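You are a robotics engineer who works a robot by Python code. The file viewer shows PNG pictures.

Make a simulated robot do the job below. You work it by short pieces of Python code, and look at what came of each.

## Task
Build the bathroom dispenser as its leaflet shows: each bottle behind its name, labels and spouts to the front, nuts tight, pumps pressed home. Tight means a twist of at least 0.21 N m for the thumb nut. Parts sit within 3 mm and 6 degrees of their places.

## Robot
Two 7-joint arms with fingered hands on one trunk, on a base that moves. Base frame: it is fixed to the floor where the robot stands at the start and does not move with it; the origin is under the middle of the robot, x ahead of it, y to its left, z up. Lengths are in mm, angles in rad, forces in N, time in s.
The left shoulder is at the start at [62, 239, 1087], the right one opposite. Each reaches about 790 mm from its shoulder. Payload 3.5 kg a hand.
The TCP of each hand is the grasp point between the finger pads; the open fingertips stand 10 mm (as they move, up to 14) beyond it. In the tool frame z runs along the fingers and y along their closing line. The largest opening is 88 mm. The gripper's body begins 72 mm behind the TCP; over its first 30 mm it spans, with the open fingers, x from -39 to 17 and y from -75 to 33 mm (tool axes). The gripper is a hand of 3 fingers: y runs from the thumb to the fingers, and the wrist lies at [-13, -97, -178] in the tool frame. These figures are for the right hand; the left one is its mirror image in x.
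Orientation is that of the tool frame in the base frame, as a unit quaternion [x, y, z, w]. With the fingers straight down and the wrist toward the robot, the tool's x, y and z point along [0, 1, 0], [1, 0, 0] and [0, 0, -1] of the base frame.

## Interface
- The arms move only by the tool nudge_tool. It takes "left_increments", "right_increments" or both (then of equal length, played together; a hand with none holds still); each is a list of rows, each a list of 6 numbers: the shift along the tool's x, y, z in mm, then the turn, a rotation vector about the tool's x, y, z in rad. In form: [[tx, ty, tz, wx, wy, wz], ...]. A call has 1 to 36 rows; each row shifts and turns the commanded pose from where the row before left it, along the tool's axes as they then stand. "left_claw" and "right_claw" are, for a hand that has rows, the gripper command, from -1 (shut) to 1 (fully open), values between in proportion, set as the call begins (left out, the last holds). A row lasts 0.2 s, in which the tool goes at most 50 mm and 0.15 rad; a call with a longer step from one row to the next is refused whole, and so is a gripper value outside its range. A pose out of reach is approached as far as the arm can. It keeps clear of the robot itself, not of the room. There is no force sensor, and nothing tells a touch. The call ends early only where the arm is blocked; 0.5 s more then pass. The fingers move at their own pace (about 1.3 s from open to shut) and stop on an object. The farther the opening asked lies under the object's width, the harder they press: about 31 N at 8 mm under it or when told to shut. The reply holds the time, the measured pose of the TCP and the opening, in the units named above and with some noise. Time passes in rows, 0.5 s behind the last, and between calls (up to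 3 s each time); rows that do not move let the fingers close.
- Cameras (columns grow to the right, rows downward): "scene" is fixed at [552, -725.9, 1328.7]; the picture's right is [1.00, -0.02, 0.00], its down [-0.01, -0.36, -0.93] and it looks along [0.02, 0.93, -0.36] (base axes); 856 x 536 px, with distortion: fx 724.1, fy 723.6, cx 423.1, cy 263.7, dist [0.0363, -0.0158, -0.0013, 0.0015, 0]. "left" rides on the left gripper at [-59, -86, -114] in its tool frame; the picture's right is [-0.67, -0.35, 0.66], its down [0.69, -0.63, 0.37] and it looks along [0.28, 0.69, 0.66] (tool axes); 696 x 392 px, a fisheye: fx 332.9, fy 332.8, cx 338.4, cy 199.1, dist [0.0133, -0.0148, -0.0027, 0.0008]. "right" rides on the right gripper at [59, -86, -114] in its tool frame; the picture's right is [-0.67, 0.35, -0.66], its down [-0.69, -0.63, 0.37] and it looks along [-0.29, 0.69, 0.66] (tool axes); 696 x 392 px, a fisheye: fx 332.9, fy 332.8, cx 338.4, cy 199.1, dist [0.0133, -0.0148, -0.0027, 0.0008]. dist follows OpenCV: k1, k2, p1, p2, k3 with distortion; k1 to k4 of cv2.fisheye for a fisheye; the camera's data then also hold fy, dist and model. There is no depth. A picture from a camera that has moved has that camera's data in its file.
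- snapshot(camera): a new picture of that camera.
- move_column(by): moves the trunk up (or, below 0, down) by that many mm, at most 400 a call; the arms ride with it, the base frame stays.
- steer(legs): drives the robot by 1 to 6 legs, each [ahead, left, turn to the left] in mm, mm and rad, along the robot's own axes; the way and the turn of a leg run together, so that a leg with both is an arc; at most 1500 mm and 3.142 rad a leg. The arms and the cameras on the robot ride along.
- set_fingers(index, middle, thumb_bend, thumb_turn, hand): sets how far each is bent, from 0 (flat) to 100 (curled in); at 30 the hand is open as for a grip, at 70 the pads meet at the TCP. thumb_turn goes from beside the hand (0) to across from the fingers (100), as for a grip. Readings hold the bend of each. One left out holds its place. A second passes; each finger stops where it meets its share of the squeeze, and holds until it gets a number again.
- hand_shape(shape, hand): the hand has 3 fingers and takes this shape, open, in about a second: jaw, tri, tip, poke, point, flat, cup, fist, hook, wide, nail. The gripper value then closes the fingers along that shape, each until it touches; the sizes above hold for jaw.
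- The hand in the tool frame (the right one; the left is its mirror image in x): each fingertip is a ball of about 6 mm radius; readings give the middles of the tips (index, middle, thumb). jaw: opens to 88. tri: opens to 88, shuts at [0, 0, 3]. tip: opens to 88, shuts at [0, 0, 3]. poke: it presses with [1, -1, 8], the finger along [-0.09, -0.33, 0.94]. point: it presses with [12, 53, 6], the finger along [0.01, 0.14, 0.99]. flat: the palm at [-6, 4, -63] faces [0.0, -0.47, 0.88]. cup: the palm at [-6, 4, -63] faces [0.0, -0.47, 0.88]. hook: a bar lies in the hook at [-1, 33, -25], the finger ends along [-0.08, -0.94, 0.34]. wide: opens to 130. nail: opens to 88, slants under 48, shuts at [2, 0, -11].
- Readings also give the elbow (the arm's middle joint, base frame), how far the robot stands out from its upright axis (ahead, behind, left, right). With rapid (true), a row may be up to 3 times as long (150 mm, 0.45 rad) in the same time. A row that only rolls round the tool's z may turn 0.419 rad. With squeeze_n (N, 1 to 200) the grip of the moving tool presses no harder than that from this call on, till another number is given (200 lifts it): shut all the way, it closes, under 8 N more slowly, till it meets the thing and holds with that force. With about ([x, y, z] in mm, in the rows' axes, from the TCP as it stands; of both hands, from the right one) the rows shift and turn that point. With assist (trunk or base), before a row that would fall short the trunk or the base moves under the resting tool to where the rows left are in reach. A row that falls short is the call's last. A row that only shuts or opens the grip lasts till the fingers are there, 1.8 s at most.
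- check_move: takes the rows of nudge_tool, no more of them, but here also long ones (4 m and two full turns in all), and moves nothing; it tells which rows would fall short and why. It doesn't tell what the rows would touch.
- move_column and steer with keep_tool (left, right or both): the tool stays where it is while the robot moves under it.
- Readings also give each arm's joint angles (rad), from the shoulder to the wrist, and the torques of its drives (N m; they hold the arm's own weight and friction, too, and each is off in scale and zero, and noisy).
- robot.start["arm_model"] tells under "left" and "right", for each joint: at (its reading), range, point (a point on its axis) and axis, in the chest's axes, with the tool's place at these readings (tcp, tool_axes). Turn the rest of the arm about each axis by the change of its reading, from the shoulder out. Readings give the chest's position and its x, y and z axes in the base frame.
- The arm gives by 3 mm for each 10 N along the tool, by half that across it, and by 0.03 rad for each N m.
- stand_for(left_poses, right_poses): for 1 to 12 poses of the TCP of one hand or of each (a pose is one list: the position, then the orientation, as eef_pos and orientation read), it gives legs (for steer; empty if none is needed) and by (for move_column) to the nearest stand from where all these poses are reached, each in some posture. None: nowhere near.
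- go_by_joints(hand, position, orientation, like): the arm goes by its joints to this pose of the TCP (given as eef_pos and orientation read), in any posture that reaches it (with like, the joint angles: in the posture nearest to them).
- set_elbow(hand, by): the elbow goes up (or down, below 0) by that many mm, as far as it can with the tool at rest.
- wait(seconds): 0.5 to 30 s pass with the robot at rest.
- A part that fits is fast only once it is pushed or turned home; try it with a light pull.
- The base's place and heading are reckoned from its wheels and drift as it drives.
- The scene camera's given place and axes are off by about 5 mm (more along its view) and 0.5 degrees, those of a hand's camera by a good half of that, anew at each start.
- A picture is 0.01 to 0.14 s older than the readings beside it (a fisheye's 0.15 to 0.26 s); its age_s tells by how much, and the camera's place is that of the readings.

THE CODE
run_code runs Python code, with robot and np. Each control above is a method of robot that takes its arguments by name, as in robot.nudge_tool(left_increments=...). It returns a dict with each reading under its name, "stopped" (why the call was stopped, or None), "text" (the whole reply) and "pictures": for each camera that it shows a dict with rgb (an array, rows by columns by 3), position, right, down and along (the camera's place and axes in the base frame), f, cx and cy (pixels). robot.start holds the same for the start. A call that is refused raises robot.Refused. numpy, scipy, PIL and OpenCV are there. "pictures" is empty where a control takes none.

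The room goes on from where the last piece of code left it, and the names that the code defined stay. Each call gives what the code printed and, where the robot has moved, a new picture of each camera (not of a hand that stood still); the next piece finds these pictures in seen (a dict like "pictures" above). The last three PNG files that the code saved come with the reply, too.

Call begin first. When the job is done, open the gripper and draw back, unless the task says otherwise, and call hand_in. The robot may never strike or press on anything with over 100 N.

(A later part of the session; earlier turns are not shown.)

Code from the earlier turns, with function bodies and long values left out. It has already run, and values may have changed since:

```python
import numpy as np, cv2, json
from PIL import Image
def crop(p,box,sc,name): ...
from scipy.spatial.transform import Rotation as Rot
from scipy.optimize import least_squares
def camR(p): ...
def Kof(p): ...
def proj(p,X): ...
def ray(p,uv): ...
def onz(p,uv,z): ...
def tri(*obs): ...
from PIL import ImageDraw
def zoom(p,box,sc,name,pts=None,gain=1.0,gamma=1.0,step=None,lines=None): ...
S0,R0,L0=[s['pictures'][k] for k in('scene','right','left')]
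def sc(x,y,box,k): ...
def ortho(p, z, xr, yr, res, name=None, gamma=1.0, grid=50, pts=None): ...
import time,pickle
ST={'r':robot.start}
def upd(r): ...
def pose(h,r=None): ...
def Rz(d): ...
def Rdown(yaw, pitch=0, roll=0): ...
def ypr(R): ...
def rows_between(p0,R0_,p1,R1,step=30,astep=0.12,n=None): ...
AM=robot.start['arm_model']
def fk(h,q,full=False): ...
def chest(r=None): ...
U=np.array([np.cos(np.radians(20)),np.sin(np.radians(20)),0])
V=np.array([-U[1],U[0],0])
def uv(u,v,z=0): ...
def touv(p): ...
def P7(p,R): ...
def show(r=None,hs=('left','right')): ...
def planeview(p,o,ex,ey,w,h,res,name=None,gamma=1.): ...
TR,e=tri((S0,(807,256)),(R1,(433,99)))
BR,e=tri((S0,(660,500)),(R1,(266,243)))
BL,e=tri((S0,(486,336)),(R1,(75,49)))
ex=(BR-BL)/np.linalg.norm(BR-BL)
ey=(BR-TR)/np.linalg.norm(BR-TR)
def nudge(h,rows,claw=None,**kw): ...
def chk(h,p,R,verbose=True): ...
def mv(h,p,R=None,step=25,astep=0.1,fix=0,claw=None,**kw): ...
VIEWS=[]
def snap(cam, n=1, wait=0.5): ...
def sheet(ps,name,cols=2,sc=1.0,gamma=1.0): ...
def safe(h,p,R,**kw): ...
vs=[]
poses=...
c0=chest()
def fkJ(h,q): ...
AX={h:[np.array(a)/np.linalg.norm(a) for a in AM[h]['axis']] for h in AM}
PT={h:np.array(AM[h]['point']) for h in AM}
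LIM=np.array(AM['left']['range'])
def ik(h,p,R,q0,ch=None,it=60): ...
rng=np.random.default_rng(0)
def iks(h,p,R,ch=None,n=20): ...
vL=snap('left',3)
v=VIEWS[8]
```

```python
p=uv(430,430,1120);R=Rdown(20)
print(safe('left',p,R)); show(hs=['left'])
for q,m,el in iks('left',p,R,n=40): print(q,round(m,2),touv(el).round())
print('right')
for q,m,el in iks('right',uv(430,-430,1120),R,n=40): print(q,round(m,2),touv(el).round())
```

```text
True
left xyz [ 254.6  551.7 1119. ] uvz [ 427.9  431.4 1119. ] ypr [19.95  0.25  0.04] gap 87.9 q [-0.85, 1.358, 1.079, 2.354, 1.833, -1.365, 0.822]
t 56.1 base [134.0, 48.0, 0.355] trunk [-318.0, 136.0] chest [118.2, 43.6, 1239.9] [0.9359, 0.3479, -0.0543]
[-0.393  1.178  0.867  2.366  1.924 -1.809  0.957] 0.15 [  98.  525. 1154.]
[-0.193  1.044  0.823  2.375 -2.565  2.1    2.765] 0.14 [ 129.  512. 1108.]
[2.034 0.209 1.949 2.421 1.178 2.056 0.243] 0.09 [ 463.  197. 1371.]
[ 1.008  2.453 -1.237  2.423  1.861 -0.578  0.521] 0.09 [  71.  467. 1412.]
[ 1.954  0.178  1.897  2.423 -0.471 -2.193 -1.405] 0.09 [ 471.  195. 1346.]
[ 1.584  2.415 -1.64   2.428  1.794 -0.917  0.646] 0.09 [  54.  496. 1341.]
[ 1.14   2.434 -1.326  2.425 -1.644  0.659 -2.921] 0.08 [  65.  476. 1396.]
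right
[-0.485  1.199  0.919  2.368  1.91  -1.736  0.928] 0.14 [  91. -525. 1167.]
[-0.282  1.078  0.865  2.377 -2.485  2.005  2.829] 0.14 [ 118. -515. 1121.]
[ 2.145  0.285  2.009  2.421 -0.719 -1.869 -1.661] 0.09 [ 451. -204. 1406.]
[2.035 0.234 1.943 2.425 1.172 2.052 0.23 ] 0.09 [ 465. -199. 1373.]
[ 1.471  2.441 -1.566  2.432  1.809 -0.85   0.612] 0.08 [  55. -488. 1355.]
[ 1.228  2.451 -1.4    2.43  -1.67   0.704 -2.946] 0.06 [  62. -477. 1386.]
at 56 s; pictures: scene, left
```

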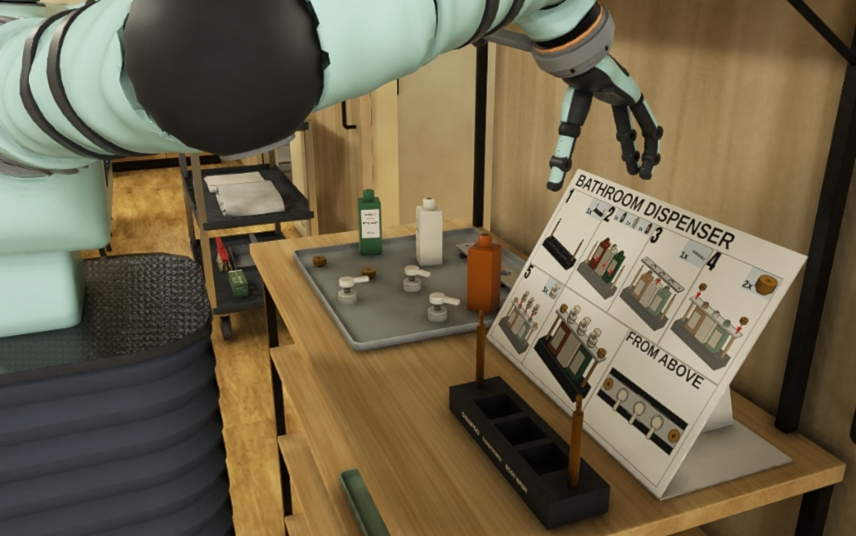

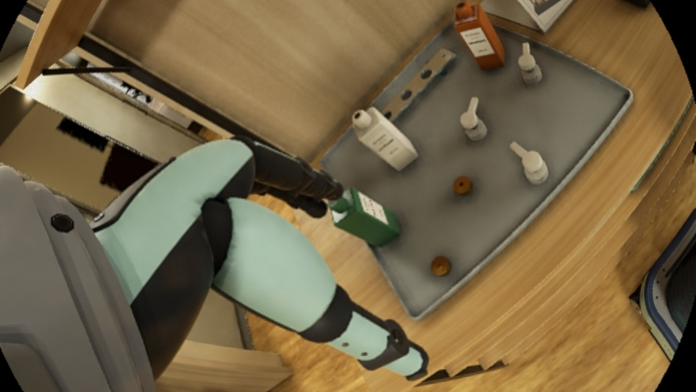

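```python
print(safe('left',uv(560,380,1040),Rdown(20))); print(touv(np.array(ST['r']['left_elbow'])))
r=upd(robot.set_elbow(hand='left',by=-150)); show(hs=['left']); print(touv(np.array(ST['r']['left_elbow'])))
```

```text
True
[ 245.175  492.337 1380.1  ]
left xyz [ 397.4  550.  1041. ] uvz [ 561.5  380.9 1041. ] ypr [20.36  0.03  0.16] gap 87.9 q [-1.141, 2.094, 0.871, 2.047, 1.293, -0.695, 1.222]
t 59.2 base [134.0, 48.0, 0.355] trunk [-318.0, 136.0] chest [118.6, 43.9, 1245.0] [0.9361, 0.348, -0.0518]
[ 235.952  507.932 1358.8  ]
at 59 s; pictures: scene, left
```

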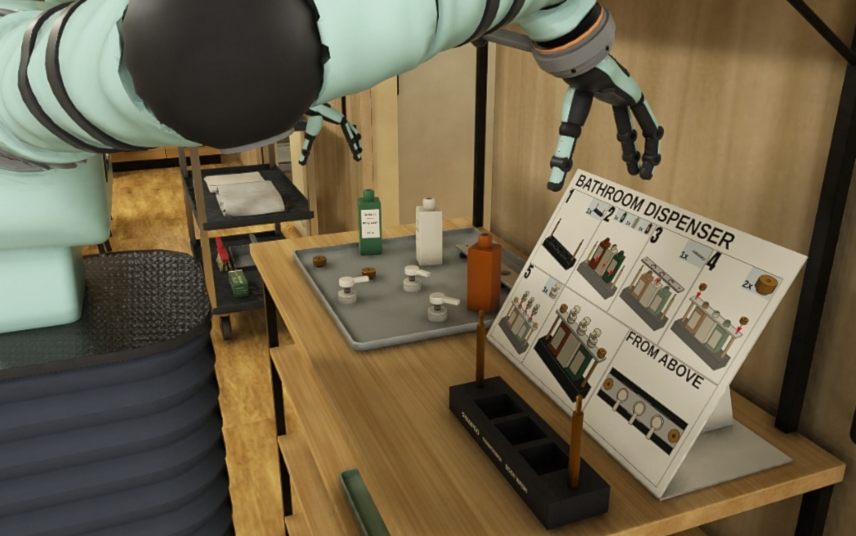

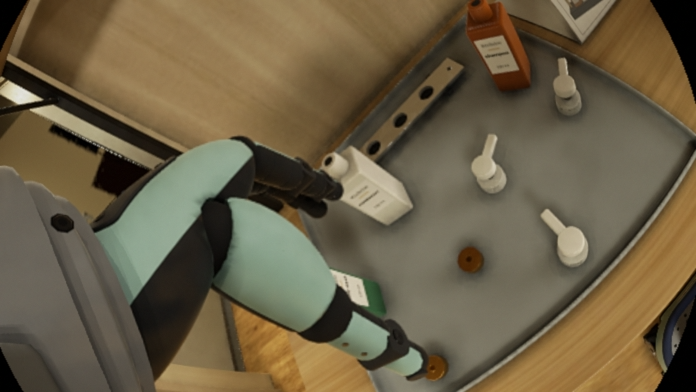

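```python
v=snap('left',2)
print(safe('left',uv(450,430,1100),Rdown(20)))
p=uv(520,400,1080);R=Rdown(20)
q,e,m,el=ik('left',p,R,[0.5,0.7,0,2,1.5,-1.9,1.4]);print(q,e,m,touv(el))
def gj(h,p,R,like):
    return upd(robot.go_by_joints(hand=h,position=list(map(float,p)),orientation=list(map(float,Rot.from_matrix(R).as_quat())),like=list(map(float,like))))
r=gj('left',p,R,q); show(hs=['left']); print(touv(np.array(ST['r']['left_elbow'])))
```

```text
True
[ 0.04   1.154  0.32   2.22   1.638 -1.793  1.034] 8.038873388460929e-14 0.29291138981921794 [ 189.512  519.707 1129.172]
left xyz [ 351.6  554.5 1080.7] uvz [ 520.   400.8 1080.7] ypr [20.11 -0.03 -0.16] gap 87.9 q [0.033, 1.159, 0.337, 2.229, 1.651, -1.801, 1.042]
t 63.8 base [134.0, 48.0, 0.355] trunk [-318.0, 136.0] chest [116.8, 42.7, 1243.0] [0.9361, 0.3479, -0.0523]
[ 187.796  520.351 1129.7  ]
at 64 s; pictures: scene, left
```

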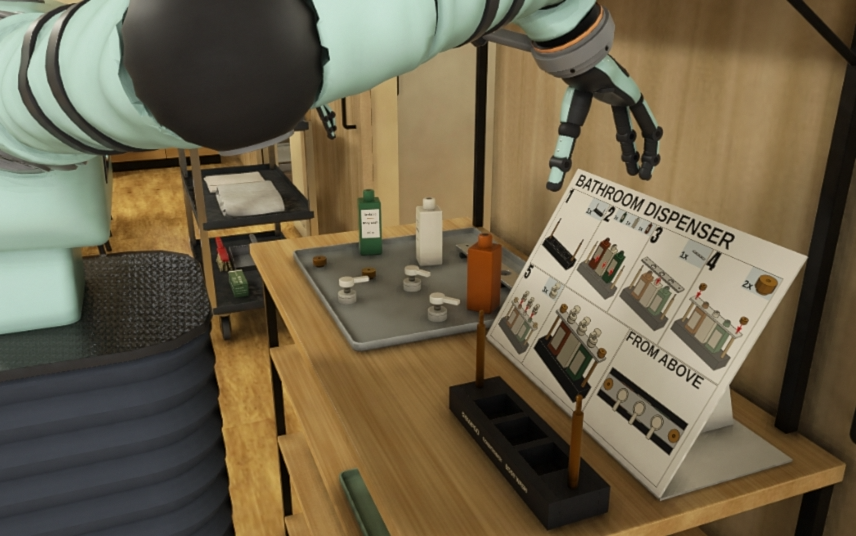

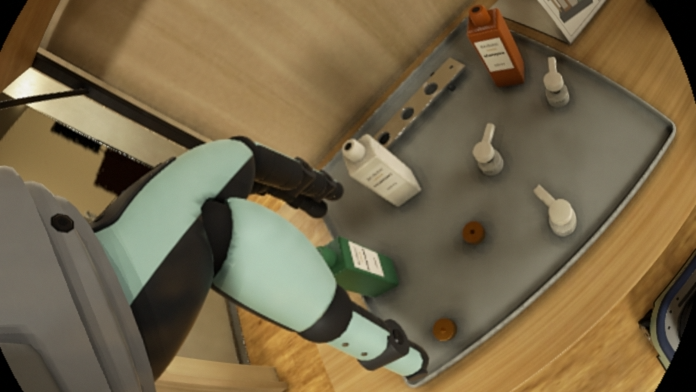

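```python
ok=safe('right',uv(500,-370,1150),Rdown(10))
if ok:
    p=uv(480,-450,1120);R=Rdown(20)
    q,e,m,el=ik('right',p,R,[0.03,1.16,0.33,2.2,1.65,-1.8,1.04]);print(q,e,m,touv(el))
    r=gj('right',p,R,q); show(hs=['right'])
vs=[]
poses=[(uv(600,200,1040),Rdown(10)),(uv(620,100,1020),Rdown(0)),(uv(620,40,1030),Rdown(-40,10)),(uv(600,20,1020),Rdown(-30,0,15)),(uv(620,0,1020),Rdown(-10,0,-15)),(uv(640,-30,1030),Rdown(-20,20,0)),(uv(640,0,1000),Rdown(10,0,0)),(uv(620,-80,1000),Rdown(0,0,0)),(uv(600,-60,1020),Rdown(-15,10,15)),(uv(600,50,1020),Rdown(-15,-12,0))]
for p,R in poses:
    if safe('left',p,R):
        v=snap('left',3); vs.append(v); print(v['id'],v['tcp']-p,ypr(v['tR'])-ypr(R),ST['r']['left_joint angles'],ST['r']['chest position'])
sheet(vs[:6],'a.png')
if vs[6:]: sheet(vs[6:],'b.png')
```

```text
[-0.236  1.235  0.693  2.189  1.849 -1.768  0.887] 2.608766145426361e-13 0.3238316650514399 [ 139.912 -530.867 1161.054]
right xyz [ 605.1 -259.  1119.8] uvz [ 480.  -450.3 1119.8] ypr [20.04  0.13 -0.19] gap 87.6 q [-0.253, 1.23, 0.709, 2.197, 1.848, -1.763, 0.881]
t 69.7 base [134.0, 48.0, 0.355] trunk [-318.0, 136.0] chest [116.0, 42.7, 1244.4] [0.9361, 0.348, -0.0511]
16 [-0.778  0.149 -1.3  ] [-0.021 -0.295  0.351] [0.658, 0.84, -0.438, 2.142, 1.36, -1.946, 1.36] [117.7, 42.3, 1244.0]
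17 [-0.174 -0.888 -0.1  ] [0.324 0.325 0.161] [0.792, 0.599, -0.6, 1.988, 1.229, -1.897, 1.264] [118.3, 41.3, 1243.6]
18 [-0.162 -0.774  1.1  ] [-0.356  0.426 -0.145] [0.792, 0.559, -0.541, 1.838, 1.47, -1.454, 0.319] [118.4, 41.3, 1243.6]
19 [1.491 1.827 0.1  ] [-0.004 -0.292 -0.1  ] [0.909, 0.475, -0.768, 1.958, 1.178, -1.813, 0.827] [118.7, 41.2, 1243.2]
20 [-0.576 -1.019 -0.333] [ 0.249 -0.099 -0.096] [0.852, 0.412, -0.602, 1.787, 1.292, -1.67, 1.086] [118.8, 41.2, 1243.2]
21 [-0.431 -0.969  1.133] [-0.138  0.23   0.203] [0.771, 0.365, -0.658, 1.869, 0.846, -1.344, 0.768] [118.6, 41.1, 1243.3]
22 [ 0.297  0.907 -0.1  ] [ 0.066  0.059 -0.249] [0.864, 0.222, -0.658, 1.716, 0.956, -2.021, 1.447] [119.3, 40.4, 1244.2]
23 [-1.538  0.39  -1.   ] [-0.269 -0.406  0.296] [1.065, 0.202, -0.901, 1.602, 1.044, -1.836, 1.473] [119.4, 40.1, 1244.4]
24 [ 1.53  -2.497 -0.5  ] [ 0.333  0.273 -0.034] [1.052, 0.316, -1.021, 1.864, 0.869, -1.827, 1.337] [119.2, 40.2, 1244.4]
25 [-0.215  1.87  -0.1  ] [-0.188 -0.054  0.113] [1.038, 0.593, -0.812, 1.822, 1.545, -1.866, 1.15] [119.2, 40.8, 1244.4]
at 101 s; pictures: scene, right, left, a.png, b.png
```

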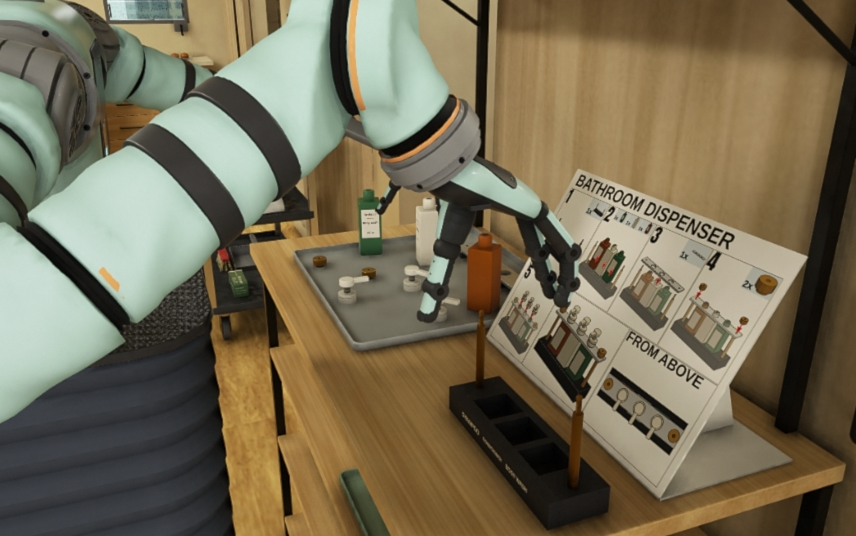

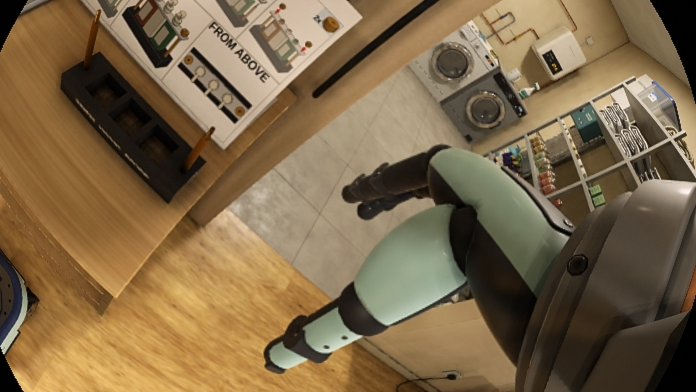

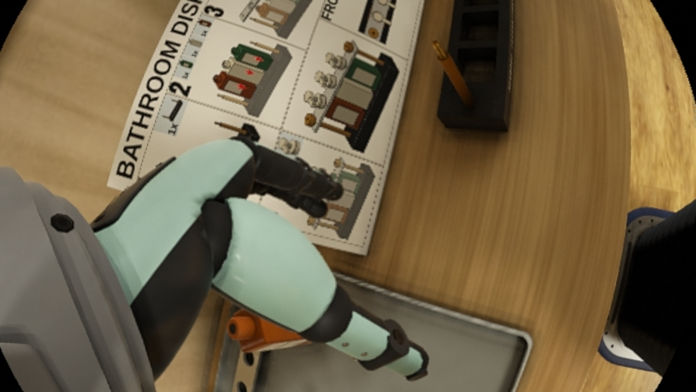

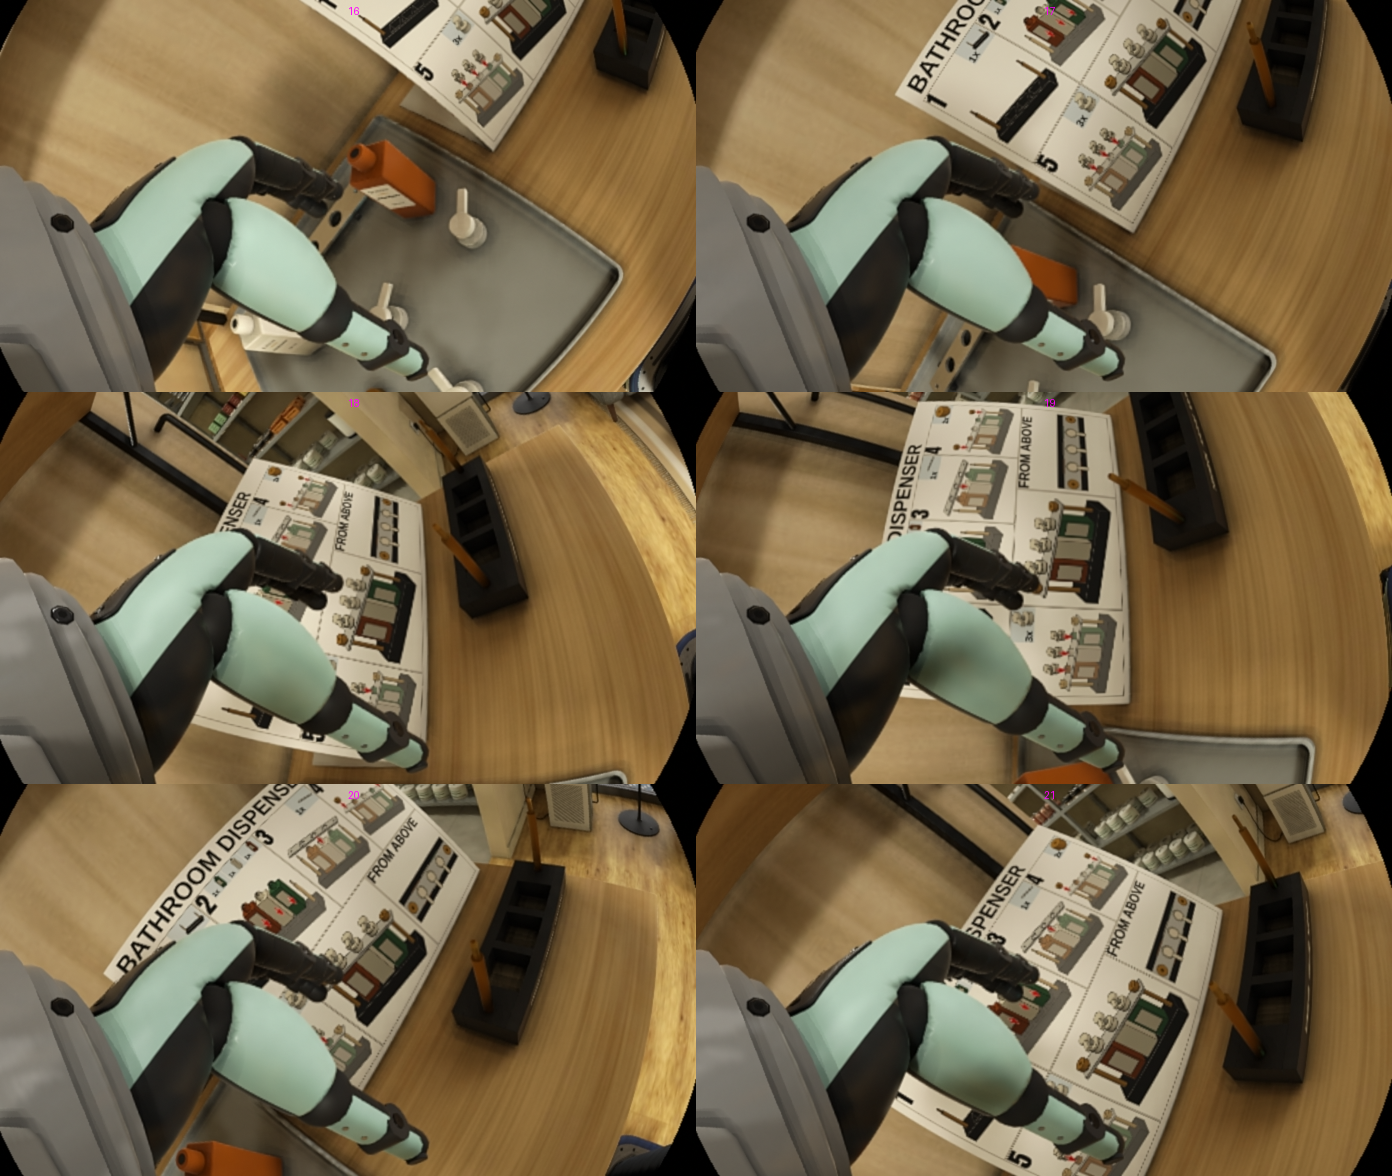

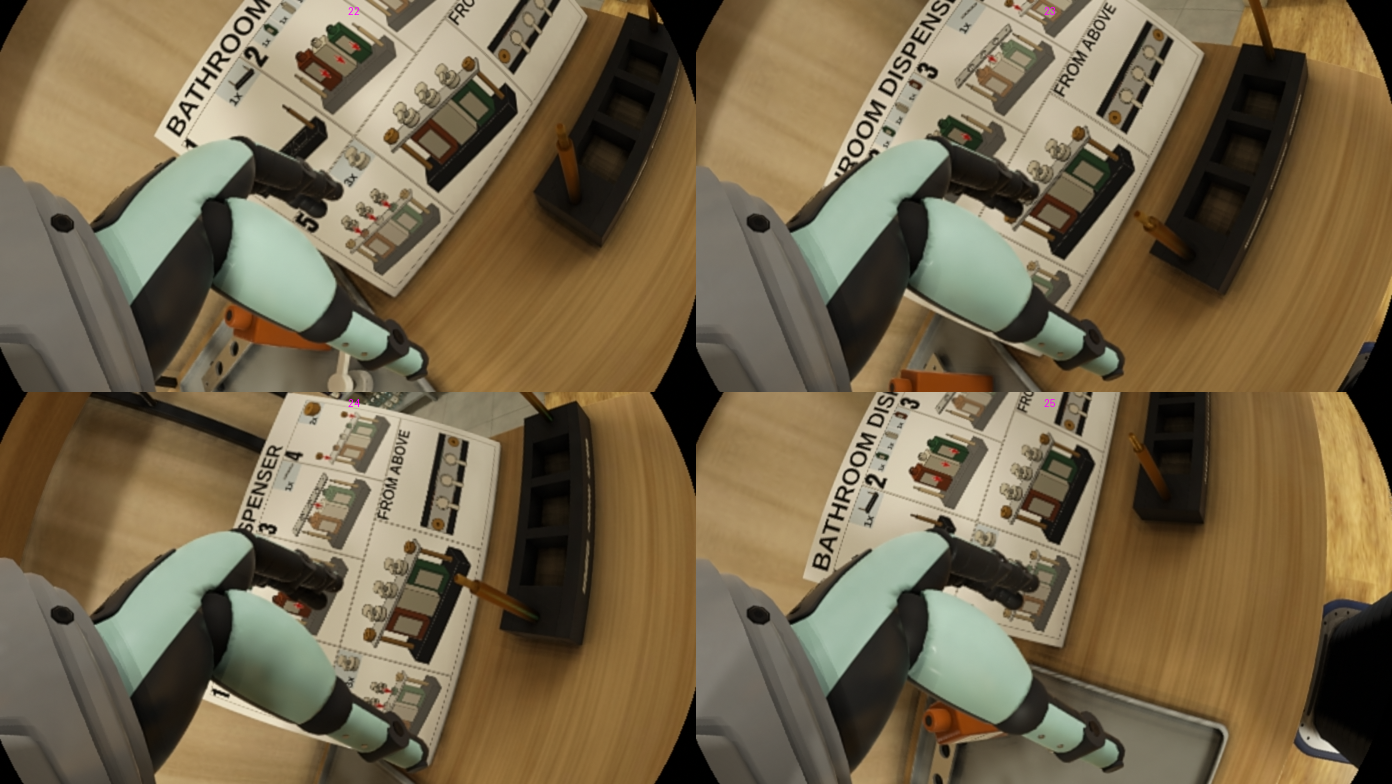

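```python
LF={'o':TR-(BR-BL),'R':None}
ey_=ey-ex*np.dot(ex,ey);ey_/=np.linalg.norm(ey_);LF['R']=np.array([ex,ey_,np.cross(ex,ey_)]).T
LW,LH,LRES=420,305,0.6
GX,GY=np.meshgrid(np.arange(0,LW,LRES),np.arange(0,LH,LRES))
def lf3(xy,L=None):
    L=L or LF; return L['o']+np.atleast_2d(xy)@L['R'][:,:2].T
HM={}
for h in('left','right'):
    st_=np.array([cv2.cvtColor(v['rgb'],cv2.COLOR_RGB2GRAY) for v in VIEWS if v['cam']==h]).astype(float)
    m=np.zeros((392,696),np.uint8)
    poly=np.array([(0,160),(40,180),(95,215),(170,150),(240,130),(345,175),(348,200),(322,222),(290,222),(345,285),(405,318),(435,362),(420,385),(335,350),(215,295),(160,392),(0,392)])
    if h=='right': poly=np.array([(696,175),(630,180),(570,220),(520,165),(440,140),(338,180),(338,205),(360,225),(400,218),(345,283),(290,315),(258,360),(275,378),(360,342),(470,290),(525,380),(525,392),(696,392)])
    cv2.fillPoly(m,[poly],255);HM[h]=m
def rect(p):
    P=lf3(np.c_[GX.ravel(),GY.ravel()]);q=proj(p,P).astype(np.float32)
    g=cv2.cvtColor(p['rgb'],cv2.COLOR_RGB2GRAY).astype(np.float32)
    mx,my=q[:,0].reshape(GX.shape),q[:,1].reshape(GX.shape)
    a=cv2.remap(g,mx,my,cv2.INTER_CUBIC)
    ok=np.full(g.shape,255,np.uint8)
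    if p['model']=='fisheye':
        ok[HM[p['cam']]>0]=0
        yy,xx=np.mgrid[:392,:696];ok[np.hypot(xx-p['cx'],yy-p['cy'])>345]=0
    return a,cv2.remap(ok,mx,my,cv2.INTER_NEAREST)>0
vS=VIEWS[14];print(vS['cam']);S0['cam']='scene'
TPL,_=rect(S0)
pts=cv2.goodFeaturesToTrack(cv2.GaussianBlur(TPL,(0,0),2.5),260,0.01,20,blockSize=15).reshape(-1,2).astype(int)
HW=18
pts=pts[(pts[:,0]>HW+8)&(pts[:,0]<TPL.shape[1]-HW-8)&(pts[:,1]>HW+4)&(pts[:,1]<TPL.shape[0]-HW-8)]
def match(p,SR=20,thr=0.85):
    a,ok=rect(p);a=cv2.GaussianBlur(a,(0,0),1.2);T=cv2.GaussianBlur(TPL,(0,0),1.2)
    a=np.pad(a,SR+1,mode='edge');ok=np.pad(ok,SR+1,mode='edge');ids=[];xy=[]
    for k,(x,y) in enumerate(pts):
        W=a[y-HW+1:y+HW+2*SR+2,x-HW+1:x+HW+2*SR+2]
        if not ok[y+SR+1,x+SR+1]: continue
        c=cv2.matchTemplate(W,T[y-HW:y+HW+1,x-HW:x+HW+1],cv2.TM_CCOEFF_NORMED)
        j,i=np.unravel_index(c.argmax(),c.shape)
        if c[j,i]<thr or min(i,j)<1 or max(i,j)>=2*SR: continue
        if not ok[y+1+j-HW:y+1+j+HW+1,x+1+i-HW:x+1+i+HW+1].all(): continue
        g=np.array([c[j,i+1]-c[j,i-1],c[j+1,i]-c[j-1,i]])/2
        hxy=(c[j+1,i+1]-c[j+1,i-1]-c[j-1,i+1]+c[j-1,i-1])/4
        H=np.array([[c[j,i+1]-2*c[j,i]+c[j,i-1],hxy],[hxy,c[j+1,i]-2*c[j,i]+c[j-1,i]]])
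        if np.linalg.eigvalsh(H).max()>-0.002: continue
        d=-np.linalg.solve(H,g)
        if np.abs(d).max()>1: continue
        ids.append(k);xy.append((np.array([x+i-SR,y+j-SR])+d)*LRES)
    if not ids: return np.array([],int),np.zeros((0,2))
    return np.array(ids),proj(p,lf3(np.array(xy)))
CV=[S0]+[v for v in VIEWS if v['cam']!='scene']
OBS=[match(v) for v in CV]
print(len(pts),[(v.get('id'),len(o[0])) for v,o in zip(CV,OBS)])
for h in('left','right'):
    A=np.array([v['tR'].T@(v['position']-v['tcp']) for v in VIEWS if v['cam']==h]);print(h,A.mean(0),A.std(0))
    A=Rot.from_matrix([camR(v)@v['tR'] for v in VIEWS if v['cam']==h]);print((A*A.mean().inv()).as_rotvec().std(0))
```

```text
scene
188 [(None, 186), (0, 134), (1, 113), (2, 102), (3, 133), (4, 125), (5, 53), (6, 93), (7, 105), (8, 0), (9, 12), (10, 36), (11, 111), (12, 88), (13, 162), (15, 1), (16, 40), (17, 71), (18, 72), (19, 120), (20, 99), (21, 92), (22, 85), (23, 78), (24, 105), (25, 78)]
left [ -58.938  -85.01  -113.069] [0.751 0.734 0.493]
[0.002 0.001 0.002]
right [  59.253  -85.239 -114.475] [0.484 0.522 1.214]
[0.001 0.001 0.001]
at 101 s; pictures: none, as the robot has not moved
```

```python
from scipy.sparse import lil_matrix
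RV=lambda w: cv2.Rodrigues(np.array(w,float))[0]
def withpose(p,pos,M):
    q=dict(p);q['position']=pos;q['right'],q['down'],q['along']=M;return q
def corr(p,x):
    M=camR(p);return withpose(p,p['position']+M.T@x[:3],RV(x[3:6]).T@M)
NOM={h:(np.mean([v['tR'].T@(v['position']-v['tcp']) for v in VIEWS if v['cam']==h],0),Rot.from_matrix([camR(v)@v['tR'] for v in VIEWS if v['cam']==h]).mean().as_matrix()) for h in('left','right')}
def fromtcp(v):
    if v['cam']=='scene': return v
    t,M=NOM[v['cam']];return withpose(v,v['tcp']+v['tR']@t,M@v['tR'].T)
def bundle(CV,OBS,sp=0.5,sr=0.0015):
    use=[i for i in range(len(CV)) if len(OBS[i][0])>25];n=len(use);off={'left':0,'right':6,'scene':12};N=len(pts)
    def unpack(x): return x[:18],{'o':LF['o']+x[18:21],'R':RV(x[21:24])@LF['R']},x[24:24+6*n].reshape(-1,6),pts*LRES+x[24+6*n:].reshape(-1,2)
    def f(x):
        c,L,dv,XY=unpack(x);res=[];P=lf3(XY,L)
        for k,i in enumerate(use):
            v=CV[i];o=off[v['cam']];w=corr(corr(v,c[o:o+6]),dv[k]*(v['cam']!='scene'))
            res.append(((proj(w,P[OBS[i][0]])-OBS[i][1])/0.2).ravel())
        return np.concatenate(res+[(dv/[sp,sp,sp,sr,sr,sr]).ravel(),x[24+6*n:]/5,c/np.tile([5,5,5,.01,.01,.01],3)])
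    x0=np.zeros(24+6*n+2*N);S=lil_matrix((len(f(x0)),len(x0)));r=0
    for k,i in enumerate(use):
        o=off[CV[i]['cam']]
        for j in OBS[i][0]:
            S[r:r+2,o:o+6]=1;S[r:r+2,18:24]=1;S[r:r+2,24+6*k:30+6*k]=1;S[r:r+2,24+6*n+2*j:26+6*n+2*j]=1;r+=2
    nr=r
    for j in range(6*n+2*N): S[r+j,24+j]=1
    for j in range(18): S[r+6*n+2*N+j,j]=1
    from scipy.optimize._numdiff import approx_derivative,group_columns
    S=S.tocsr();grp=group_columns(S);x=x0
    for it in range(8):
        e=f(x);J=approx_derivative(f,x,abs_step=1e-5,sparsity=(S,grp)).toarray()
        w=np.ones(len(e));w[:nr]=1/np.sqrt(1+(e[:nr]/(2 if it>1 else 20))**2)
        H=(J*w[:,None]).T@(J*w[:,None]);x=x-np.linalg.solve(H+1e-9*np.eye(len(x)),(J*w[:,None]).T@(e*w))
    e=f(x);c,L,dv,XY=unpack(x);sd=np.sqrt(np.diag(np.linalg.inv(H)))
    print('px rms',0.2*e[:nr].std(),'median',0.2*np.median(np.abs(e[:nr])),'pose res',dv[1:].std(0)*[1,1,1,1000,1000,1000])
    print(c.reshape(3,6)*[1,1,1,1000,1000,1000]);print('sd',sd[:18].reshape(3,6)*[1,1,1,1000,1000,1000])
    return {k:c[o:o+6] for k,o in off.items()},L,{CV[i].get('id'):d for i,d in zip(use,dv)},XY
t0=time.time()
B1=bundle(CV,OBS);B2=bundle([fromtcp(v) for v in CV],OBS);print(time.time()-t0)
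```

```text
px rms 0.38783984238355906 median 0.03848564527940823 pose res [0.459 0.496 0.459 0.817 0.875 0.847]
[[-1.792 -0.125  3.622  2.853 -4.734  0.867]
 [-1.009 -1.336 -4.494 -1.476 -0.937 -3.447]
 [-1.446  0.406 -3.464  2.42  -9.438  1.635]]
sd [[0.595 0.501 0.587 1.175 1.084 1.125]
 [0.605 0.519 0.604 1.23  1.139 1.161]
 [1.217 1.084 1.11  1.005 1.245 1.11 ]]
px rms 0.38855036631349105 median 0.038759212896437134 pose res [0.4   0.48  0.41  0.9   0.879 1.047]
[[ -2.434  -0.079   2.911   0.778  -4.699   0.274]
 [ -0.624  -1.88   -4.86   -0.45   -2.288  -4.243]
 [ -0.151   0.061  -3.655   2.916 -11.246   1.515]]
sd [[0.594 0.5   0.587 1.174 1.083 1.123]
 [0.604 0.519 0.603 1.229 1.138 1.16 ]
 [1.215 1.084 1.11  1.005 1.242 1.11 ]]
9.240890502929688
at 101 s; pictures: none, as the robot has not moved
```

```python
def blend(v):
    if v['cam']=='scene': return v
    w=fromtcp(v);return withpose(v,(v['position']+w['position'])/2,Rot.from_matrix([camR(v),camR(w)]).mean().as_matrix())
B=bundle([blend(v) for v in CV],OBS)
CAL,LFn,DV,XY=B
LF.update(LFn)
def cal0(v): return corr(blend(v),CAL[v['cam']])
# new template: average of all calibrated views
acc=np.zeros(GX.shape);wt=np.zeros(GX.shape)
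for v in CV:
    if v.get('id') not in DV: continue
    w=corr(cal0(v),DV[v.get('id')]*(v['cam']!='scene'));a,ok=rect(w)
    ok=cv2.erode(ok.astype(np.uint8),np.ones((9,9)))>0
    bl=cv2.GaussianBlur(cv2.dilate(a,np.ones((61,61))),(0,0),25)
    if v['cam']=='scene': ref=a/bl
    a=a/bl;ok&=cv2.GaussianBlur(np.abs(a-ref),(0,0),6)<0.16
    acc+=a*ok;wt+=ok
TPL=(np.where(wt>0,acc/np.maximum(wt,1),ref)*220).astype(np.float32)
Image.fromarray(np.clip(TPL,0,255).astype(np.uint8)).save('a.png')
OBS=[match(cal0(v),SR=8,thr=0.9) for v in CV]
print([(v.get('id'),len(o[0])) for v,o in zip(CV,OBS)])
CAL,LFn,DV,XY=bundle([blend(v) for v in CV],OBS);LF.update(LFn)
print(np.abs(XY-pts*LRES).mean(0),(XY-pts*LRES).mean(0))
for k,d in DV.items(): print(k,d*[1,1,1,1000,1000,1000])
print(touv(LF['o']),touv(LF['R'][:,0]),touv(LF['R'][:,1]))
```

```text
px rms 0.3881267936205998 median 0.0381579272959911 pose res [0.329 0.409 0.334 0.531 0.674 0.65 ]
[[ -2.113  -0.102   3.267   1.817  -4.716   0.569]
 [ -0.816  -1.608  -4.677  -0.964  -1.613  -3.846]
 [ -0.798   0.231  -3.556   2.666 -10.342   1.575]]
sd [[0.594 0.5   0.587 1.174 1.084 1.124]
 [0.605 0.519 0.604 1.229 1.139 1.161]
 [1.216 1.084 1.11  1.005 1.243 1.11 ]]
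code19:17: RuntimeWarning: invalid value encountered in divide
  a=a/bl;ok&=cv2.GaussianBlur(np.abs(a-ref),(0,0),6)<0.16
code19:20: RuntimeWarning: invalid value encountered in cast
  Image.fromarray(np.clip(TPL,0,255).astype(np.uint8)).save('a.png')
[(None, 39), (0, 36), (1, 35), (2, 31), (3, 36), (4, 36), (5, 11), (6, 32), (7, 36), (8, 0), (9, 0), (10, 11), (11, 36), (12, 36), (13, 36), (15, 0), (16, 7), (17, 28), (18, 27), (19, 35), (20, 33), (21, 36), (22, 36), (23, 31), (24, 33), (25, 34)]
px rms 0.054829470377332296 median 0.03402879526623792 pose res [0.227 0.23  0.248 0.526 0.495 0.532]
[[-2.562  0.61   2.642  3.597 -5.279  2.568]
 [-0.497 -1.271 -5.399 -1.444 -1.235 -2.235]
 [-1.483  0.238 -5.614  3.124 -9.465  3.138]]
sd [[0.8   0.74  0.794 1.705 1.565 1.824]
 [0.875 0.852 0.836 1.969 1.69  1.847]
 [2.225 2.246 1.821 2.071 2.199 2.203]]
[0.028 0.021] [ 0. -0.]
None [0. 0. 0. 0. 0. 0.]
0 [ 0.277  0.087 -0.372  0.353 -0.259  0.064]
1 [ 0.013  0.134  0.291 -0.432  0.538 -0.206]
2 [-0.299  0.123  0.008 -0.626 -0.797 -0.902]
3 [-0.104 -0.273  0.209  0.773 -0.315  0.558]
4 [ 0.426  0.081 -0.236  0.051  1.038  0.735]
6 [-0.045 -0.182 -0.035 -0.077  0.535  0.631]
7 [-0.173 -0.283  0.042  0.583 -0.192 -0.171]
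11 [ 0.232 -0.001  0.244  0.219  0.655 -0.679]
12 [ 0.243 -0.098  0.24   0.039  0.434  0.814]
13 [-0.1    0.3    0.04  -0.656 -0.576 -0.758]
17 [-0.319 -0.02  -0.277  0.841 -0.183 -0.197]
18 [ 0.072 -0.144  0.147  0.217  0.235 -0.092]
19 [ 0.235 -0.215 -0.002 -0.306  0.4    0.547]
20 [-0.121 -0.026 -0.036 -0.394 -0.099  0.435]
21 [-0.225  0.36  -0.195 -0.511 -0.05  -0.571]
22 [ 0.36  -0.312  0.391  0.034 -0.169 -0.225]
23 [-0.23  -0.137  0.258  0.136 -0.895 -0.406]
24 [-0.242  0.6   -0.164 -1.053 -0.355 -0.218]
25 [-0.03  -0.001 -0.58   0.859 -0.093  0.65 ]
[ 875.646   64.172 1064.632] [ 0.018 -1.    -0.002] [-0.501 -0.007 -0.865]
at 101 s; pictures: a.png
```

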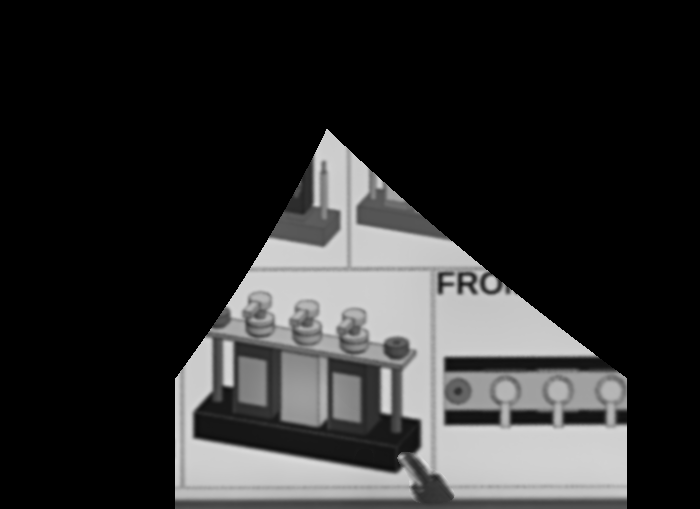

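```python
import warnings;warnings.simplefilter('ignore')
CAL,LFn,DV,XY=B;LF.update(LFn);stack=[]
for v in CV:
    if v.get('id') not in DV: continue
    w=corr(cal0(v),DV[v.get('id')]*(v['cam']!='scene'));a,ok=rect(w)
    ok=cv2.erode(ok.astype(np.uint8),np.ones((9,9)))>0
    bl=cv2.GaussianBlur(cv2.dilate(a*ok,np.ones((61,61))),(0,0),10)+1
    stack.append(np.where(ok,a/bl,np.nan))
TPL=(np.nan_to_num(np.nanmedian(stack,0),nan=1)*220).astype(np.float32)
Image.fromarray(np.clip(TPL,0,255).astype(np.uint8)).save('a.png')
pts=cv2.goodFeaturesToTrack(cv2.GaussianBlur(TPL,(0,0),2.5),300,0.005,18,blockSize=15).reshape(-1,2).astype(int)
pts=pts[(pts[:,0]>HW+10)&(pts[:,0]<TPL.shape[1]-HW-10)&(pts[:,1]>HW+4)&(pts[:,1]<TPL.shape[0]-HW-10)]
OBS=[match(cal0(v),SR=8,thr=0.9) for v in CV]
print(len(pts),[(v.get('id'),len(o[0])) for v,o in zip(CV,OBS)])
CAL,LFn,DV,XY=bundle([blend(v) for v in CV],OBS,0.4,0.0008);LF.update(LFn)
print(np.abs(XY-pts*LRES).mean(0),(XY-pts*LRES).mean(0))
print(touv(LF['o']),touv(LF['R'][:,0]),touv(LF['R'][:,1]))
# odometry correction: true = Rz(OD[2]) @ (odo - c) + c + OD[:2]
def locate(v,SR=20,verbose=True,w0=None):
    w=w0 or odo(cal0(v))
    for sr in (SR,5):
        ids,q=match(w,SR=sr,thr=0.88)
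        if len(ids)<12:
            if verbose: print('locate: only',len(ids))
            return None
        P=lf3(XY[ids]);f=lambda x:np.r_[((proj(corr(w,x),P)-q)/0.1).ravel(),x/[10,10,10,.01,.01,.01]]
        r=least_squares(f,np.zeros(6),loss='soft_l1',x_scale=[1,1,1,.003,.003,.003]);r=least_squares(f,r.x,loss='cauchy',x_scale=[1,1,1,.003,.003,.003]);w=corr(w,r.x)
    w['n']=len(ids);w['res']=float(np.median(np.abs(r.fun))*0.1)
    if v['cam']!='scene':
        c=cal0(v);w['tR']=camR(w).T@camR(c)@v['tR'];w['tcp']=w['position']+camR(w).T@camR(c)@(v['tcp']-c['position'])
        if verbose: print('locate',v.get('id'),'n',len(ids),'res %.3f'%w['res'],'tcp true-read (uvz)',touv(w['tcp']-v['tcp']).round(2),'rot mrad',(Rot.from_matrix(w['tR']@v['tR'].T).as_rotvec()*1000).round(1))
    return w
OD={'R':np.eye(3),'t':np.zeros(3)}
def odo(p,O=None):
    if p['cam']=='scene': return p
    O=O or p.get('OD',OD);w=withpose(p,O['R']@p['position']+O['t'],camR(p)@O['R'].T);w['tcp']=O['R']@p['tcp']+O['t'];w['tR']=O['R']@p['tR'];return w
for v in VIEWS: v['OD']=dict(OD)
for i in (2,5,17,22,23): locate(VIEWS[i])
```

```text
213 [(None, 208), (0, 153), (1, 129), (2, 125), (3, 156), (4, 147), (5, 55), (6, 107), (7, 122), (8, 0), (9, 16), (10, 61), (11, 154), (12, 201), (13, 192), (15, 0), (16, 47), (17, 102), (18, 108), (19, 142), (20, 137), (21, 131), (22, 117), (23, 105), (24, 130), (25, 102)]
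px rms 0.06997682354302763 median 0.03418802873964921 pose res [0.308 0.368 0.362 0.36  0.484 0.628]
[[ -2.539   0.237   2.676   1.837  -4.843   0.946]
 [ -0.374  -1.39   -5.175  -1.067  -1.751  -3.483]
 [ -1.102   0.397  -6.188   2.957 -10.096   1.755]]
sd [[0.472 0.393 0.452 0.799 0.678 0.775]
 [0.477 0.418 0.467 0.828 0.745 0.795]
 [0.924 0.825 0.877 0.72  0.916 0.751]]
[0.299 0.224] [ 0. -0.]
[ 875.418   64.534 1064.609] [ 0.019 -1.    -0.002] [-0.501 -0.008 -0.865]
locate 2 n 125 res 0.031 tcp true-read (uvz) [-0.41 -0.23 -0.76] rot mrad [-0.5 -1.   0.6]
locate 5 n 57 res 0.041 tcp true-read (uvz) [-0.36 -0.12  0.01] rot mrad [2.5 1.2 0.3]
locate 17 n 103 res 0.027 tcp true-read (uvz) [0.15 0.21 0.8 ] rot mrad [-0.7  1.  -0.9]
locate 22 n 117 res 0.031 tcp true-read (uvz) [ 0.49 -0.53 -0.34] rot mrad [0.5 1.1 0.4]
locate 23 n 105 res 0.030 tcp true-read (uvz) [ 0.58 -0.03  0.11] rot mrad [ 0.5 -1.   0.8]
at 101 s; pictures: a.png
```

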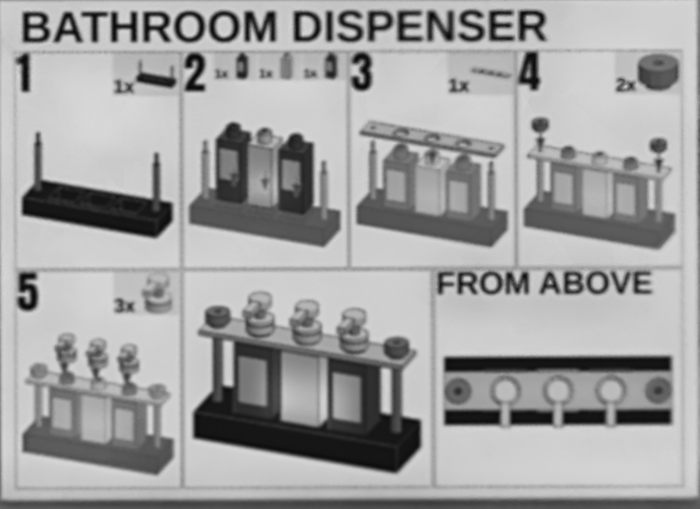

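```python
from scipy.ndimage import map_coordinates,gaussian_filter
def best(v):
    if 'best' not in v:
        w=locate(v,verbose=False) if v['cam']!='scene' else None
        if w is None or w['n']<30: w=odo(cal0(v)); w['n']=0
        w.pop('best',None); v['best']=w
    return v['best']
def seg(a,b,n=None,m=0.12):
    a=np.array(a,float);b=np.array(b,float);n=n or 6
    t=np.linspace(m,1-m,n)[:,None];return a+(b-a)*t,np.tile((b-a)/np.linalg.norm(b-a),(n,1))
def circ(c,r,R=np.eye(3),a0=0,a1=360,n=16):
    t=np.radians(np.linspace(a0,a1,n,endpoint=(a1-a0)<359));return c+r*(np.outer(np.cos(t),R[:,0])+np.outer(np.sin(t),R[:,1])),np.outer(-np.sin(t),R[:,0])+np.outer(np.cos(t),R[:,1])
def cylsil(c0,c1,r,cam,n=5,m=0.12):
    c0=np.array(c0,float);c1=np.array(c1,float);a=(c1-c0)/np.linalg.norm(c1-c0);d=cam-c0;d=d-a*np.dot(a,d);D=np.linalg.norm(d);d/=D;s_=np.cross(a,d);k=r/D
    return [seg(c0+r*(k*d+sg*np.sqrt(1-k*k)*s_),c1+r*(k*d+sg*np.sqrt(1-k*k)*s_),n,m) for sg in(1,-1)]
def arcs(c,r,R,cam,near=True,n=9,half=75):
    d=R.T@(cam-c);a=np.degrees(np.arctan2(d[1],d[0]))+(0 if near else 180);return circ(c,r,R,a-half,a+half,n)
def boxedges(c,R,h,cam,n=6,skipbottom=False):
    out=[];d=R.T@(cam-c)
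    for ax in range(3):
        i,j=[k for k in range(3) if k!=ax]
        for si in(-1,1):
            for sj in(-1,1):
                if si*d[i]>h[i] or sj*d[j]>h[j]:
                    if skipbottom and j==2 and sj==-1: continue
                    a=np.zeros(3);a[i]=si*h[i];a[j]=sj*h[j];b=a.copy();a[ax]=-h[ax];b[ax]=h[ax];out.append(seg(c+R@a,c+R@b,n))
    return out
def cat(E): return np.vstack([e[0] for e in E]),np.vstack([e[1] for e in E])
def prep(w):
    if 'g' not in w: w['g']=gaussian_filter((w['rgb']/255.)**0.8*255,(0.5,0.5,0))
    return w['g']
def edgefind(w,P,T,sr,thr,mask=True):
    q=proj(w,P);t=proj(w,P+T*0.5)-q;t/=np.linalg.norm(t,axis=1)[:,None]+1e-12;nn=np.c_[-t[:,1],t[:,0]]
    ss=np.arange(-sr-1,sr+1.01,0.25);g=prep(w);prof=0
    for o in(-1,0,1):
        S=q[:,None]+nn[:,None]*ss[None,:,None]+t[:,None]*o
        prof=prof+np.stack([map_coordinates(g[...,c],[S[...,1],S[...,0]],order=1,mode='nearest') for c in range(3)],-1)/3
    G=np.linalg.norm(prof[:,4:]-prof[:,:-4],axis=2);sm=ss[2:-2];G=gaussian_filter(G,(0,1.2))
    pk=np.zeros(G.shape,bool);pk[:,1:-1]=(G[:,1:-1]>=G[:,:-2])&(G[:,1:-1]>G[:,2:])
    k=(pk*np.sqrt(G)*np.exp(-(sm/sr)**2)).argmax(1);k=np.clip(k,1,len(sm)-2);i=np.arange(len(k))
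    a,b,c=G[i,k-1],G[i,k],G[i,k+1];d=sm[k]+0.25*np.clip(0.5*(a-c)/(a-2*b+c-1e-9),-1,1)
    H_,W_=g.shape[:2];ok=pk[i,k]&(b>thr)&(q[:,0]>3)&(q[:,0]<W_-4)&(q[:,1]>3)&(q[:,1]<H_-4)
    if w['cam']!='scene':
        ok&=np.hypot(q[:,0]-w['cx'],q[:,1]-w['cy'])<350
    M=w.get('mask',HM.get(w['cam']) if mask else None)
    if M is not None: ok&=M[np.clip(q[:,1],0,H_-1).astype(int),np.clip(q[:,0],0,W_-1).astype(int)]==0
    return q+nn*d[:,None],nn,ok
def efit(model,par,free,views,srs=(5,3,2,1.5),thr=5,prior=None,mask=True,verbose=True):
    par=dict(par);x0=np.array([par[k] for k in free],float);x=x0.copy();pr=np.array([(prior or {}).get(k,10.) for k in free])
    for sr in srs:
        par.update(zip(free,x));base=dict(par);D=[]
        for w in views:
            P,T=cat(model(par,w,base));D.append(edgefind(w,P,T,sr,thr,mask))
        def f(x):
            p=dict(par);p.update(zip(free,x));r=[]
            for w,(q,nn,ok) in zip(views,D):
                P,T=cat(model(p,w,base));r.append((((proj(w,P)-q)*nn).sum(1))[ok] if len(P)==len(q) else np.zeros(ok.sum()))
            return np.r_[np.concatenate(r)/0.3,(x-x0)/pr]
        r=least_squares(f,x,loss='soft_l1' if sr>2 else 'cauchy',max_nfev=15);x=r.x
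    par.update(zip(free,map(float,x)))
    if verbose:
        sd=np.sqrt(np.diag(np.linalg.pinv(r.jac.T@r.jac)))
        print('n',[int(d[2].sum()) for d in D],'med px %.2f'%(0.3*np.median(np.abs(r.fun))),' '.join('%s=%.2f(%.2f)'%(k,par[k],e) for k,e in zip(free,sd)))
    return par
def overlay(model,pars,views,name,size=440,cols=3,gamma=0.8,pad=12):
    ims=[]
    for w in views:
        P=np.vstack([cat(model(par,w,par))[0] for par in (pars if isinstance(pars,list) else [pars])]);q=proj(w,P)
        qq=np.clip(q,0,[w['rgb'].shape[1],w['rgb'].shape[0]]);c=(qq.max(0)+qq.min(0))/2;h=int((qq.max(0)-qq.min(0)).max()/2+pad)
        box=(int(c[0]-h),int(c[1]-h),int(c[0]-h)+2*h,int(c[1]-h)+2*h);k=size/(2*h);im=zoom(w,box,k,None,gamma=gamma);d=ImageDraw.Draw(im)
        for u,v in q:
            x,y=(u-box[0]+.5)*k,(v-box[1]+.5)*k;d.ellipse([x-1,y-1,x+1,y+1],fill=(255,0,255))
        d.text((size//2,size-14),str(w.get('id')),fill=(255,255,0));ims.append(im)
    sheet(ims,name,cols=cols)
def frame(p):
    R=Rz(p['yaw']);
    if 'tu' in p: R=Rot.from_rotvec(np.radians(p['tu']*V-p['tv']*U)).as_matrix()@R   # top leans to +u by tu, to +v by tv
    return uv(p['u'],p['v'],p['z']),R
def m_base(p,w,b):
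    c,R=frame(p);cam=w['position'];E=boxedges(c+R@[0,0,p['H']/2],R,[p['W']/2,p['L']/2,p['H']/2],cam,n=10)
    for k in(-1,0,1):
        if k in p.get('hide',()): continue
        o=c+R@[p['px'],k*p['pitch'],p['H']];a,d=p['pw']/2,p['pl']/2;C=[o+R@x for x in([a,d,0],[a,-d,0],[-a,-d,0],[-a,d,0])]
        E+=[seg(C[i],C[(i+1)%4],5) for i in range(4)]
    for k in(-1,1):
        o=c+R@[p['qx'],k*p['post'],0];z=R[:,2]
        E+=cylsil(o+z*(p['H']+5),o+z*(p['zs']-3),p['r1'],cam,8)+cylsil(o+z*(p['zs']+4),o+z*(p['zt']-3),p['r2'],cam,3)
        E+=[arcs(o+z*p['zt'],p['r2']-.5,R,cam,False,3,25)]
    return E
BASE=dict(u=638.5,v=-234.5,z=799,yaw=20.7,W=75,L=250,H=32,px=0,qx=0,pitch=58,pw=43,pl=43,post=110,zs=127,zt=144,r1=5,r2=3)
SC=best(S0) if 'cam' in S0 else None
bv=[SC]+[best(VIEWS[i]) for i in (1,2,3,4,5,6,7,20,21,23,24)]
BASE=efit(m_base,BASE,['u','v','z','yaw'],bv,srs=(7,5,3),thr=3)
BASE=efit(m_base,BASE,list(BASE),bv,thr=3)
overlay(m_base,BASE,[bv[i] for i in(0,2,5,6,7,10)],'a.png',gamma=0.55,size=500)
```

```text
n [183, 174, 146, 136, 153, 133, 146, 170, 177, 187, 180, 171] med px 0.57 u=631.45(0.02) v=-231.42(0.02) z=803.13(0.05) yaw=21.32(0.01)
n [176, 170, 145, 127, 146, 136, 154, 162, 181, 184, 182, 177] med px 0.20 u=631.05(0.03) v=-231.25(0.02) z=802.08(0.12) yaw=21.38(0.01) W=74.61(0.06) L=249.36(0.07) H=33.36(0.12) px=0.19(0.04) qx=0.21(0.06) pitch=58.04(0.04) pw=47.18(0.05) pl=47.24(0.06) post=110.10(0.05) zs=130.19(5.03) zt=142.31(0.17) r1=5.29(0.03) r2=2.80(0.05)
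at 101 s; pictures: a.png
```

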